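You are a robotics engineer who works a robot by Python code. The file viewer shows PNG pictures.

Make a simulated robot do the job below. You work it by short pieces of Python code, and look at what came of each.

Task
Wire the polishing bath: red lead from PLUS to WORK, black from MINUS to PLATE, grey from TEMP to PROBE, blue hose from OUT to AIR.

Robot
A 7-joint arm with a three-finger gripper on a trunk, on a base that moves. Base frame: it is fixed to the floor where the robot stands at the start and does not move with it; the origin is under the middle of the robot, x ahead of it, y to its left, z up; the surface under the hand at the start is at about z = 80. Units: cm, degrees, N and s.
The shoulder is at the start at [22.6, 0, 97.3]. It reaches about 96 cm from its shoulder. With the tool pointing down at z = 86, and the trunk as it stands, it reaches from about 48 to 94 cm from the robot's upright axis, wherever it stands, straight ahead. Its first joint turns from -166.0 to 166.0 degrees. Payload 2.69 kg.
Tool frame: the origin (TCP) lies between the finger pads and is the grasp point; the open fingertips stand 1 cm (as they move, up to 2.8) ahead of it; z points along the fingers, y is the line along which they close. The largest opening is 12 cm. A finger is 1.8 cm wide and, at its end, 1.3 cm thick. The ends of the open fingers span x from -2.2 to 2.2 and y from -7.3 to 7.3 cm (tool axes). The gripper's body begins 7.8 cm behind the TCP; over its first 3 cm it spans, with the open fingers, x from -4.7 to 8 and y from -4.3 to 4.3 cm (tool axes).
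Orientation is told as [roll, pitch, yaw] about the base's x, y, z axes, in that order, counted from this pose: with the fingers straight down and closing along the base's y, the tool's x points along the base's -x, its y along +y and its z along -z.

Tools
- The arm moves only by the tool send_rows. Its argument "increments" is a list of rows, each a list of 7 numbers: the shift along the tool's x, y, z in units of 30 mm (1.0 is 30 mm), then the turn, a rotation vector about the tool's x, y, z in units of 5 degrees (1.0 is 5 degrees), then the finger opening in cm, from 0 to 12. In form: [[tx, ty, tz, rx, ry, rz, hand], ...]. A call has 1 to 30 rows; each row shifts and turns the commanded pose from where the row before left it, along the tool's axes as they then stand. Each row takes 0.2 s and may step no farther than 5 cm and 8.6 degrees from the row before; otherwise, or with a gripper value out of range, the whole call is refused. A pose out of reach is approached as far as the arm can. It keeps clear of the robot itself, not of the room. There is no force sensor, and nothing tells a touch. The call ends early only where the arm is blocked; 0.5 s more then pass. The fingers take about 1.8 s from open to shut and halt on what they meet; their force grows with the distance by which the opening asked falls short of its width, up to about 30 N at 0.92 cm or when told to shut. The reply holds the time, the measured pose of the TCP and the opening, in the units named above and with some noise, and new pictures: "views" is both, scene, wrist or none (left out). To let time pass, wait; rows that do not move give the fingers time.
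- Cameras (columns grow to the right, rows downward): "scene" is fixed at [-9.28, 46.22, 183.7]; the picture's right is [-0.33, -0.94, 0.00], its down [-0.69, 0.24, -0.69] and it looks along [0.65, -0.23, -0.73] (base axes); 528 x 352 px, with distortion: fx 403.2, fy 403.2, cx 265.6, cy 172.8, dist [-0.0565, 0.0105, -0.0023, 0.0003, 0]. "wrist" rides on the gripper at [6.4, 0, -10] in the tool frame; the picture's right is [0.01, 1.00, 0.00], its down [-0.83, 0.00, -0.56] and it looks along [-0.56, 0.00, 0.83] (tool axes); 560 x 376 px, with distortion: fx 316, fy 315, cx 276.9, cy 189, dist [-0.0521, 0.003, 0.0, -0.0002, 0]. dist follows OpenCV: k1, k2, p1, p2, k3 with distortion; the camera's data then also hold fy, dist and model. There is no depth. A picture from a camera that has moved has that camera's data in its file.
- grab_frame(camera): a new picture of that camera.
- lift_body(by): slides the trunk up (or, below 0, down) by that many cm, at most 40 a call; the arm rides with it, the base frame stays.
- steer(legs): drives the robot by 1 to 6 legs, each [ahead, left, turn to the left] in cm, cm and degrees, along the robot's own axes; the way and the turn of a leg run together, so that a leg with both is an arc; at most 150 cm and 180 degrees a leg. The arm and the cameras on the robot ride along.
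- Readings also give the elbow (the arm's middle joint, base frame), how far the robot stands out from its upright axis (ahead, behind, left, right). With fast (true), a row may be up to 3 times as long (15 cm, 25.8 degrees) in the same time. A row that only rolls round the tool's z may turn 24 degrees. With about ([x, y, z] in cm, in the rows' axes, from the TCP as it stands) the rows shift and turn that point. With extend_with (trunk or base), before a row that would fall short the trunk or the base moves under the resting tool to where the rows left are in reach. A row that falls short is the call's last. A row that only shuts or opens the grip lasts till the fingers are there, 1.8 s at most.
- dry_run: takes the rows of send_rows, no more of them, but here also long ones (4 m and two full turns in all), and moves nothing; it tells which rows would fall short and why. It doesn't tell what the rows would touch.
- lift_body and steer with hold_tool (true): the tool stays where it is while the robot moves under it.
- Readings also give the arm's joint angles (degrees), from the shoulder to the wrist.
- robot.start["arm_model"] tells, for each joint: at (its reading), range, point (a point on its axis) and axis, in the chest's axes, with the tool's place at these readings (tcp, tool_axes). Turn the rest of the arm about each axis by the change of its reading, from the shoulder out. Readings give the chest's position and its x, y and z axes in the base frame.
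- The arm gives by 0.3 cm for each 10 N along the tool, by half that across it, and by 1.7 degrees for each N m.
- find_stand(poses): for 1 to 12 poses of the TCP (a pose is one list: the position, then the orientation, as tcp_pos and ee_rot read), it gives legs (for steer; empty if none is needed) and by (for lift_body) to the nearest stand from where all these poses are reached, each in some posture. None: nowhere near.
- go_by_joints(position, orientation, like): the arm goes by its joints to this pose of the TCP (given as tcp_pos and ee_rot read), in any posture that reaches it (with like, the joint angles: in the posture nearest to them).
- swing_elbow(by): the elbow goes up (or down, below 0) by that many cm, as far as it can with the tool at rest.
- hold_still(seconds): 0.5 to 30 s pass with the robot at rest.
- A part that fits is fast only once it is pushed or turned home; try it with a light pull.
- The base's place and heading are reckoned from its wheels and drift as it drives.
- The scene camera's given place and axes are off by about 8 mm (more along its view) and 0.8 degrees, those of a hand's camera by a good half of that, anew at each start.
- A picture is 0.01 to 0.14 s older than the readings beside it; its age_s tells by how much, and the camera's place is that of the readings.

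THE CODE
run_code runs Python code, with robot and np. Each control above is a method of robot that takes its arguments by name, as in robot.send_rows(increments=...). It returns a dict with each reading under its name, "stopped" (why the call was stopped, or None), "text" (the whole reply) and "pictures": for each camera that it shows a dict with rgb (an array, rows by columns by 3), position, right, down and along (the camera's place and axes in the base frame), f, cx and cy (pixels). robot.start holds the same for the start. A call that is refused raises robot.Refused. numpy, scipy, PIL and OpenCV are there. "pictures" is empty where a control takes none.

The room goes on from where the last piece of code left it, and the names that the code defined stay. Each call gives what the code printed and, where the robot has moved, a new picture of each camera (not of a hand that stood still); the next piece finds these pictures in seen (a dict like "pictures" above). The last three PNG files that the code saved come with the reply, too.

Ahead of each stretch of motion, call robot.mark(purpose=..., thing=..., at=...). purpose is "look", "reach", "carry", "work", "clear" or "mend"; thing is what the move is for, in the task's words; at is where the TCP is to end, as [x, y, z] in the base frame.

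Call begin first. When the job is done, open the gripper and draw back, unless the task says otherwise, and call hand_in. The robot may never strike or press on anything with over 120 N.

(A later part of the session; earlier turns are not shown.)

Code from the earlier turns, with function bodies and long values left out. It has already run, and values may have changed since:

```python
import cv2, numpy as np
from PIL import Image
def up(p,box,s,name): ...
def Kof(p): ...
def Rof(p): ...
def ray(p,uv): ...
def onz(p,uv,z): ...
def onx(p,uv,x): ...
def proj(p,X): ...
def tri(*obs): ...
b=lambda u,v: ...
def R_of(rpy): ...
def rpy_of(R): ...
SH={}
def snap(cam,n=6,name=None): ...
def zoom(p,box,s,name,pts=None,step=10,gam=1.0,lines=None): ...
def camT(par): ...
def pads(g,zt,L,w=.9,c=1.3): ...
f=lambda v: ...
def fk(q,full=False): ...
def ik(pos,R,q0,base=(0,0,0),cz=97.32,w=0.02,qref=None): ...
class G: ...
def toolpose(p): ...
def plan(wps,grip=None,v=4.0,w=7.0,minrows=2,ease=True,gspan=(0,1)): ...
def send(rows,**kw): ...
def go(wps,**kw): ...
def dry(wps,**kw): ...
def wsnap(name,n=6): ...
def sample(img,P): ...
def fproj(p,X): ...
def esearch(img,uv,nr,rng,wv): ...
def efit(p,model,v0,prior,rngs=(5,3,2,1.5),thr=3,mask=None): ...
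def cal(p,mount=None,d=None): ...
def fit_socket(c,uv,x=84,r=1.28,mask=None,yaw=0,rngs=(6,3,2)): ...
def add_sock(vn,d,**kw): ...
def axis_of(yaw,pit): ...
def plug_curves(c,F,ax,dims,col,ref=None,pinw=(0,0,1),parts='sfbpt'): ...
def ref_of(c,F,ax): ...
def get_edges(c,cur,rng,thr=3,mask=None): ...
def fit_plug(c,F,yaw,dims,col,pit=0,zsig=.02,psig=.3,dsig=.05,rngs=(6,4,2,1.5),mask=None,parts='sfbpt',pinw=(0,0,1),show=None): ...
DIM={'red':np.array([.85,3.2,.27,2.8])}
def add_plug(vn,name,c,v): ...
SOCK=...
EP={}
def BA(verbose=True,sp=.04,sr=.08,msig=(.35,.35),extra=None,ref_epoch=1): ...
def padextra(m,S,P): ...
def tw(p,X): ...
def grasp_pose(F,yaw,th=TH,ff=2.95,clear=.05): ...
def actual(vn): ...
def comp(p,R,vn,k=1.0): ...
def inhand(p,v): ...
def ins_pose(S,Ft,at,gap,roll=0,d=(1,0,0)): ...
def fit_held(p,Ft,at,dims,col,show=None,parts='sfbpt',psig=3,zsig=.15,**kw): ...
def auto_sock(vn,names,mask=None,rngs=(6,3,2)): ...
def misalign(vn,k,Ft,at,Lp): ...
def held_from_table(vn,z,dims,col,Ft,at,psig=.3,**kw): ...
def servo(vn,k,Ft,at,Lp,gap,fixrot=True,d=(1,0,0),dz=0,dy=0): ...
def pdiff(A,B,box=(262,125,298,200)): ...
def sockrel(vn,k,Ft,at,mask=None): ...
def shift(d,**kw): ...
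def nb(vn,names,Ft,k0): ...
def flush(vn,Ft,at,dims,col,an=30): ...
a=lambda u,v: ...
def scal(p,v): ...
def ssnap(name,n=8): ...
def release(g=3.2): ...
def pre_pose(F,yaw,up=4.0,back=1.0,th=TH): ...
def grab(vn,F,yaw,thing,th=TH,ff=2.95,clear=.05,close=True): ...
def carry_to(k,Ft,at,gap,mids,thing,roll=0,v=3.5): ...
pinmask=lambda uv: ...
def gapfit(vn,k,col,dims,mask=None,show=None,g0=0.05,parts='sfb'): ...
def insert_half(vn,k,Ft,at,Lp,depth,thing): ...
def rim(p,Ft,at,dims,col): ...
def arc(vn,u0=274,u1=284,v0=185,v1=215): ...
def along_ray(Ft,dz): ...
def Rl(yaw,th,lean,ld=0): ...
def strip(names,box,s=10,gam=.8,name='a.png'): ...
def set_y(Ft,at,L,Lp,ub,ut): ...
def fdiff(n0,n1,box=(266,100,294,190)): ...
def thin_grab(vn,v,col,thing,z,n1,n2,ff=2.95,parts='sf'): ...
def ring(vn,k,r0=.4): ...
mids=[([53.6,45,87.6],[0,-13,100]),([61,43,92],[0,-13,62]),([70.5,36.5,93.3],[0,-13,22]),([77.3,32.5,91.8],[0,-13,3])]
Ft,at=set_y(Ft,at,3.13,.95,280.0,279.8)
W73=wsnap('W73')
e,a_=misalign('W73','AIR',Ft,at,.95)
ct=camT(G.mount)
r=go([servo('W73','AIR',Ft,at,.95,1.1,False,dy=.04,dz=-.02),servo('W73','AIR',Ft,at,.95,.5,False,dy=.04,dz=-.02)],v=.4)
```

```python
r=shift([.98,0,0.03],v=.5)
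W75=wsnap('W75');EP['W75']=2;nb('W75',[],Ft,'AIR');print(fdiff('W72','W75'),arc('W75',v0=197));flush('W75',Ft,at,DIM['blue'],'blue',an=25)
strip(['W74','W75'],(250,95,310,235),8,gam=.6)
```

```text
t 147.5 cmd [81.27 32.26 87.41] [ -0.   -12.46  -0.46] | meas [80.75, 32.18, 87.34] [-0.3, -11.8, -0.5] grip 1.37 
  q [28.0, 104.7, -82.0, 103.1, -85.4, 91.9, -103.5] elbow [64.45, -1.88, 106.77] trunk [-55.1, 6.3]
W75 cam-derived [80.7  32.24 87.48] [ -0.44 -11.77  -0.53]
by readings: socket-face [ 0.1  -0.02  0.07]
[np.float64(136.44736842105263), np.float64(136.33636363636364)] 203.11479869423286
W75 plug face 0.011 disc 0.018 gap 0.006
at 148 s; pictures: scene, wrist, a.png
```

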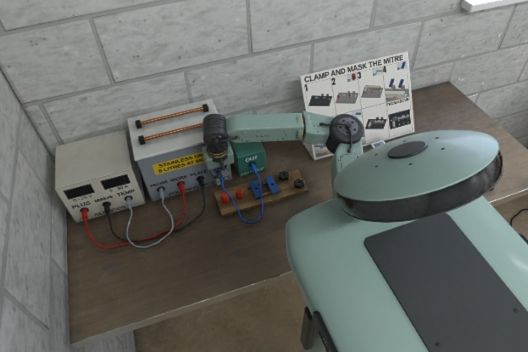

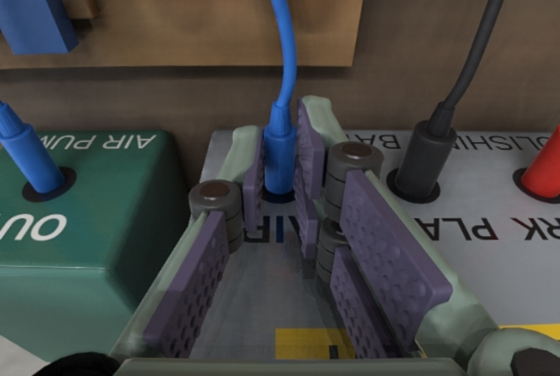

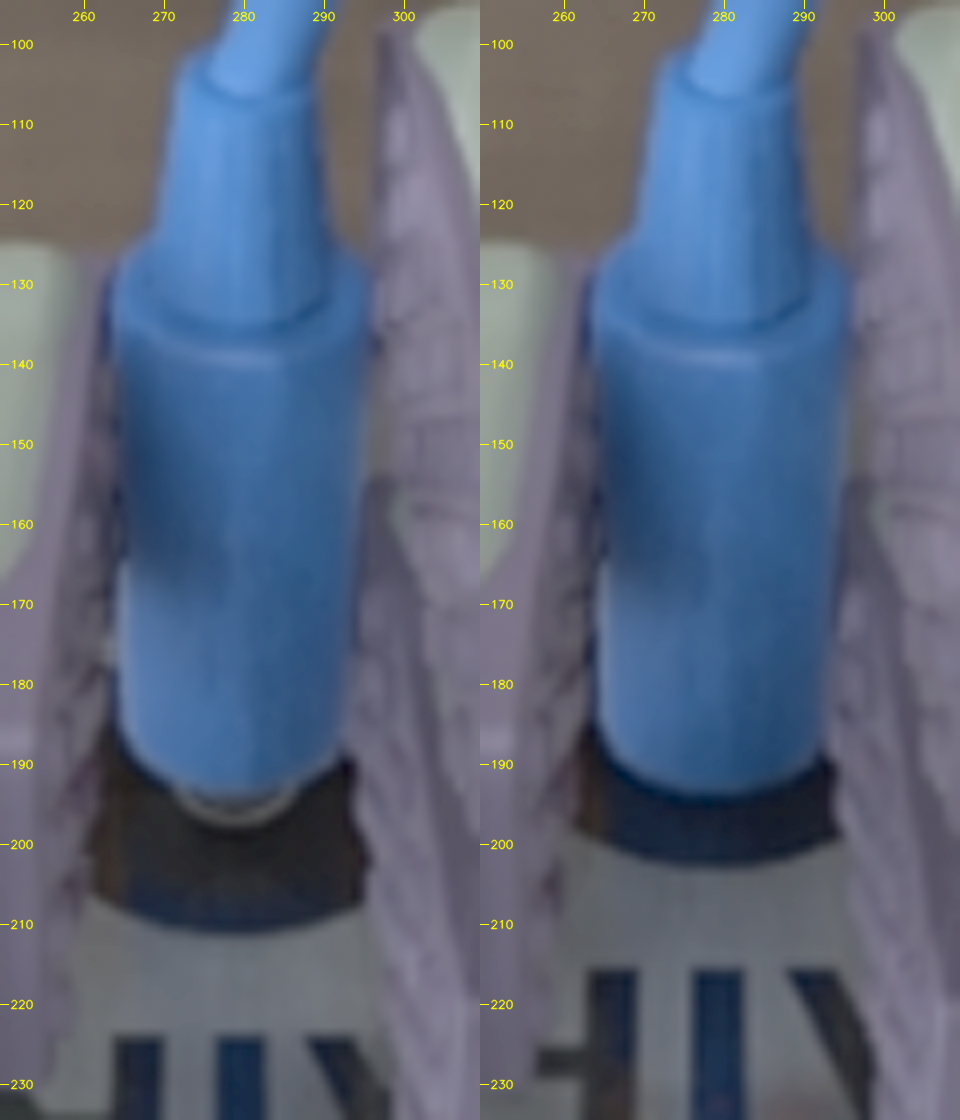

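```python
r=shift([-.66,0,0],v=.5)
W76=wsnap('W76');EP['W76']=2;print(arc('W76',v0=197));flush('W76',Ft,at,DIM['blue'],'blue',an=25)
assert arc('W76',v0=197)-arc('W75',v0=197)<.9
robot.mark(purpose="clear",thing="blue hose in AIR",at=[60,44,100])
release(2.6)
W77=wsnap('W77');EP['W77']=2;gapfit('W77','AIR','blue',DIM['blue'],parts='sfb');gapfit('W77','OUT','blue',DIM['blue'],parts='sfb')
up1=(G.pos+G.R@np.array([0.4,0,-4.5]),G.R)
rows,_=plan([up1,([71,37,97],[0,-12,0]),([60,44,100],[0,-8,0])],v=4.0,grip=12,gspan=(.35,1));t=robot.dry_run(increments=rows)['text'];assert 'every row' in t
r=send(rows)
W78=wsnap('W78',8);EP['W78']=2;zoom(W78,(0,0,560,376),2.5,'b.png',step=40)
S16=ssnap('S16',8);zoom(S16,(50,120,330,290),5,'a.png',gam=.8,step=20)
Image.fromarray(np.vstack([zoom(SH['S0'],(200,100,528,260),4,None,gam=.8,step=40),zoom(SH['S16'],(200,100,528,260),4,None,gam=.8,step=40)])).save('c.png')
```

```text
t 148.4 cmd [80.61 32.26 87.41] [ -0.   -12.46  -0.46] | meas [80.71, 32.18, 87.3] [-0.2, -12.6, -0.7] grip 1.37 
  q [28.3, 104.8, -81.9, 104.1, -86.0, 91.5, -102.7] elbow [64.33, -1.89, 107.28] trunk [-55.1, 6.3]
W76 cam-derived [80.58 32.15 87.43] [ -0.3  -12.64  -0.62]
203.3221906116643
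W76 plug face 0.013 disc 0.038 gap 0.025
t 149.2 cmd [80.61 32.26 87.41] [ -0.   -12.46  -0.46] | meas [80.74, 32.38, 87.44] [-0.2, -12.7, -0.7] grip 2.63 
  q [28.2, 104.9, -82.0, 103.9, -86.1, 91.5, -102.6] elbow [64.4, -1.89, 107.03] trunk [-55.1, 6.3]
W77 cam-derived [80.65 32.41 87.48] [ -0.34 -12.68  -0.68]
W77 AIR gap 0.028 [ 0.04 -0.05  0.03  0.69  3.17  1.3 ] [ 0.13 90.   90.  ]
W77 OUT gap 0.036 [-0.03 -0.07  0.04  0.7   3.16  1.31] [ 0.13 84.   90.  ]
t 151.5 cmd [ 60.  44. 100.] [ 0. -8. -0.] | meas [60.16, 44.02, 100.21] [0.1, -8.3, -0.1] grip 11.95 
  q [9.4, 116.8, -67.6, 107.3, -65.4, 103.2, -75.1] elbow [63.77, 9.64, 114.73] trunk [-55.1, 6.3]
W78 cam-derived [ 60.05  44.06 100.15] [ 0.04 -8.28 -0.19]
at 151 s; pictures: scene, wrist, b.png, a.png, c.png
```

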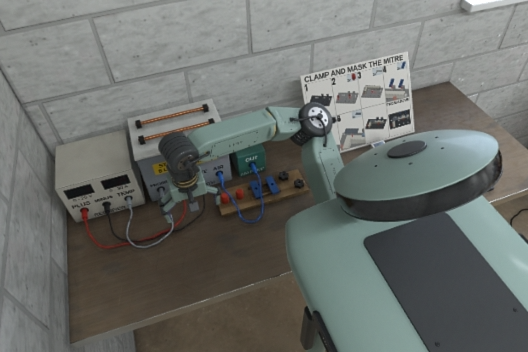

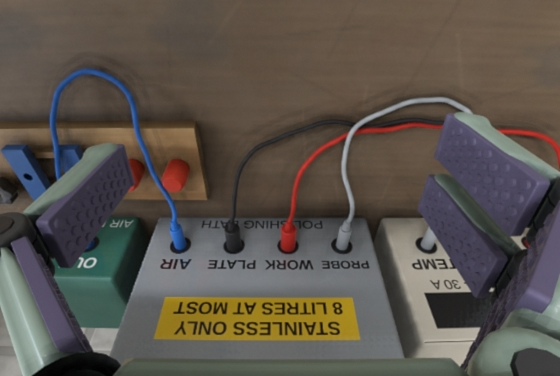

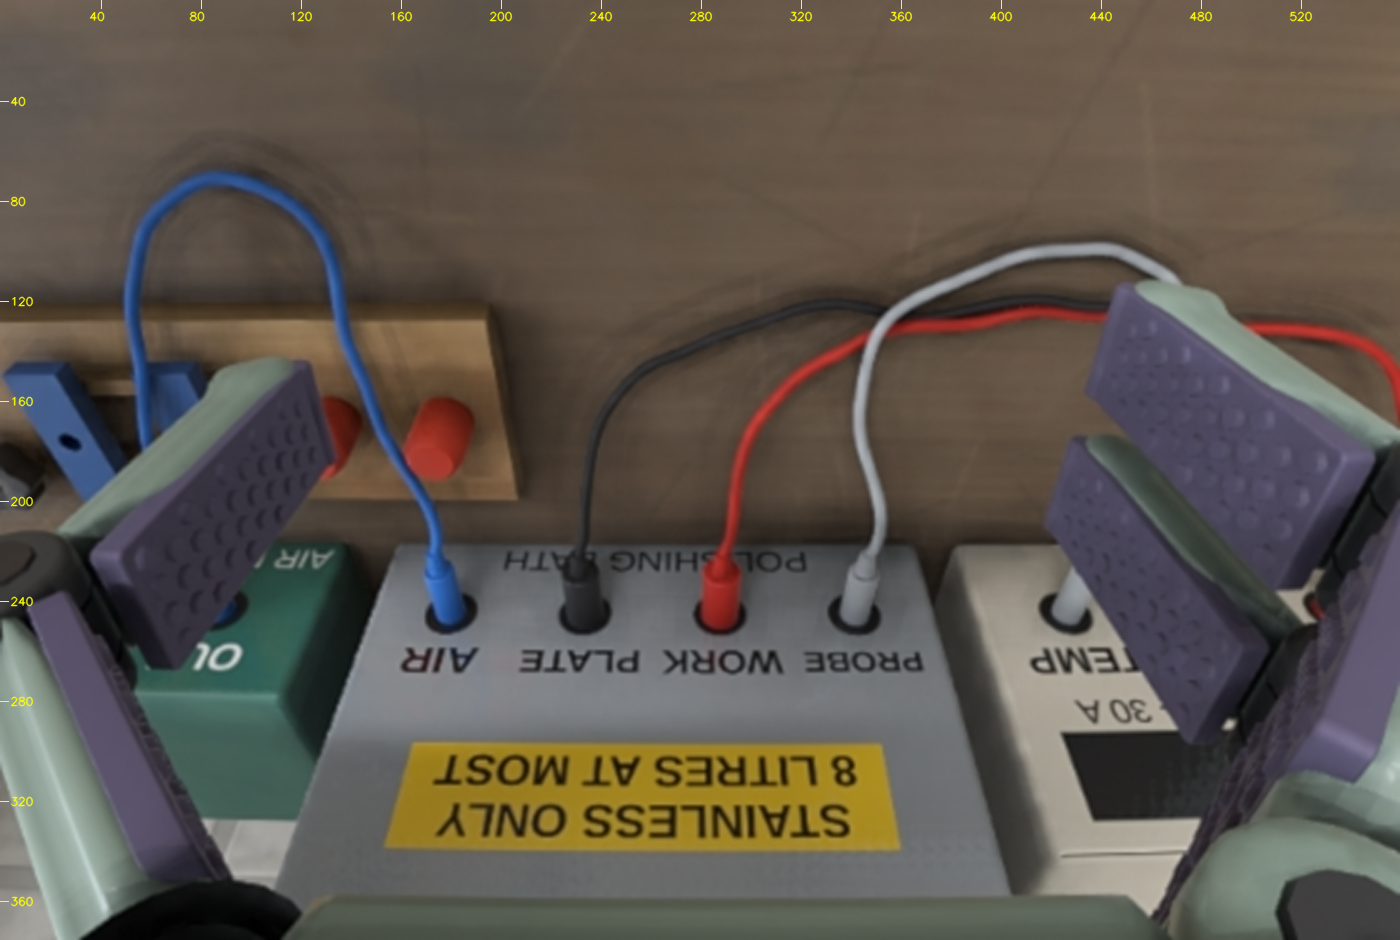

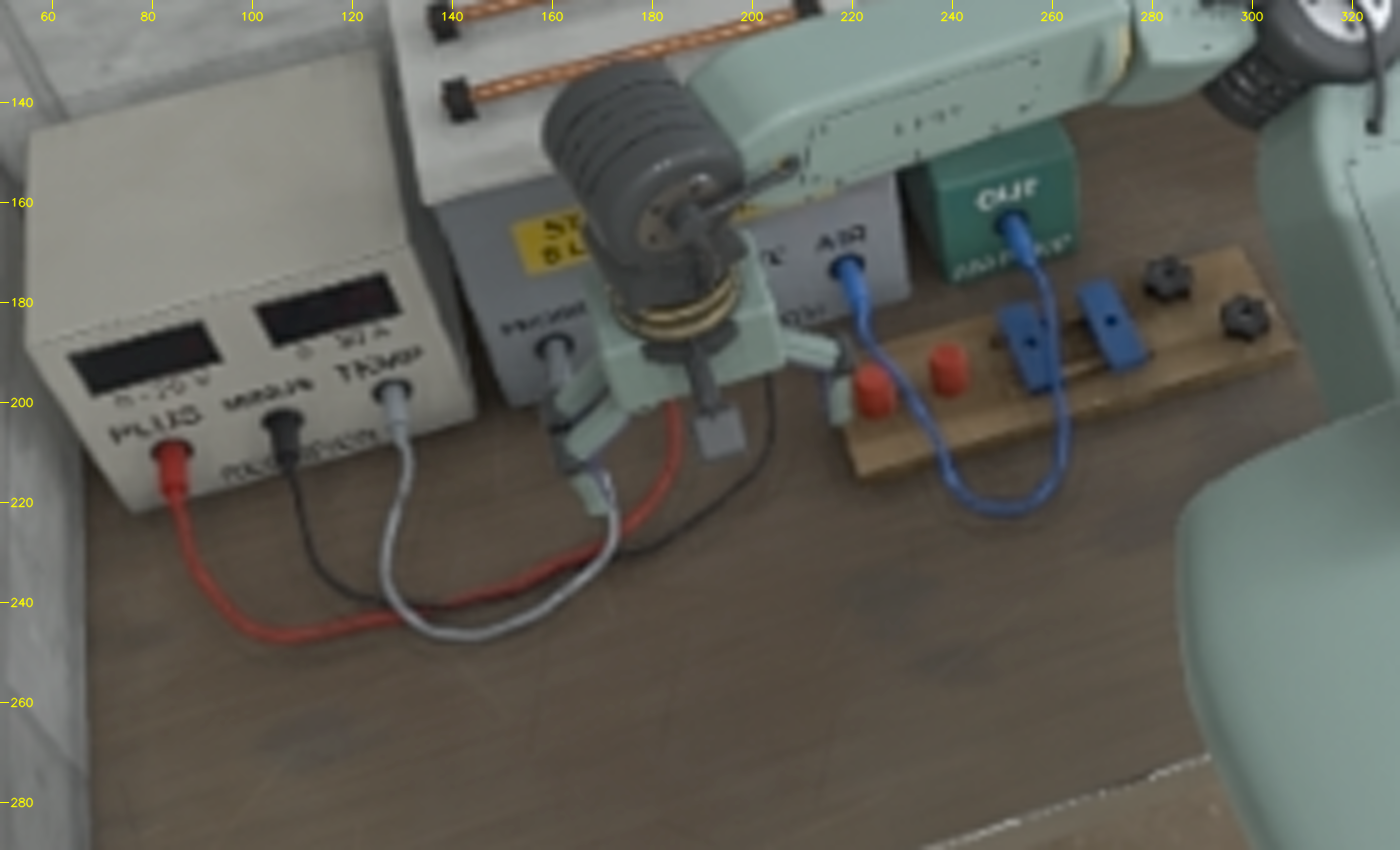

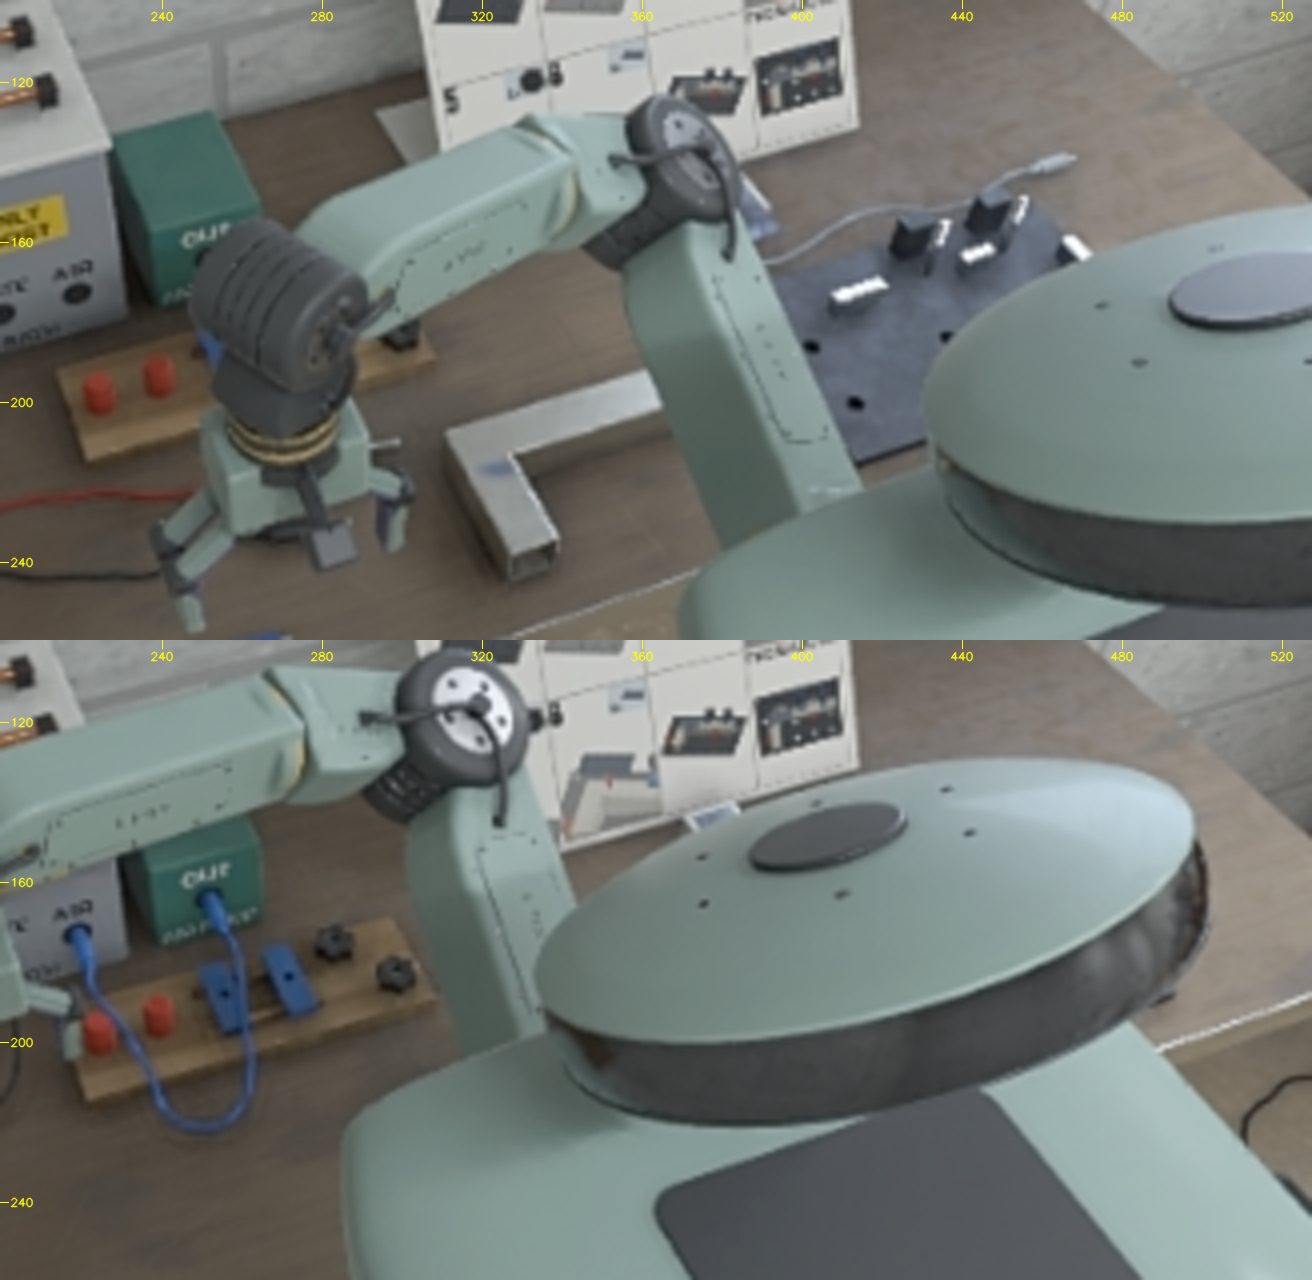

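Request:
hand_in()

```text
Handed in.
```

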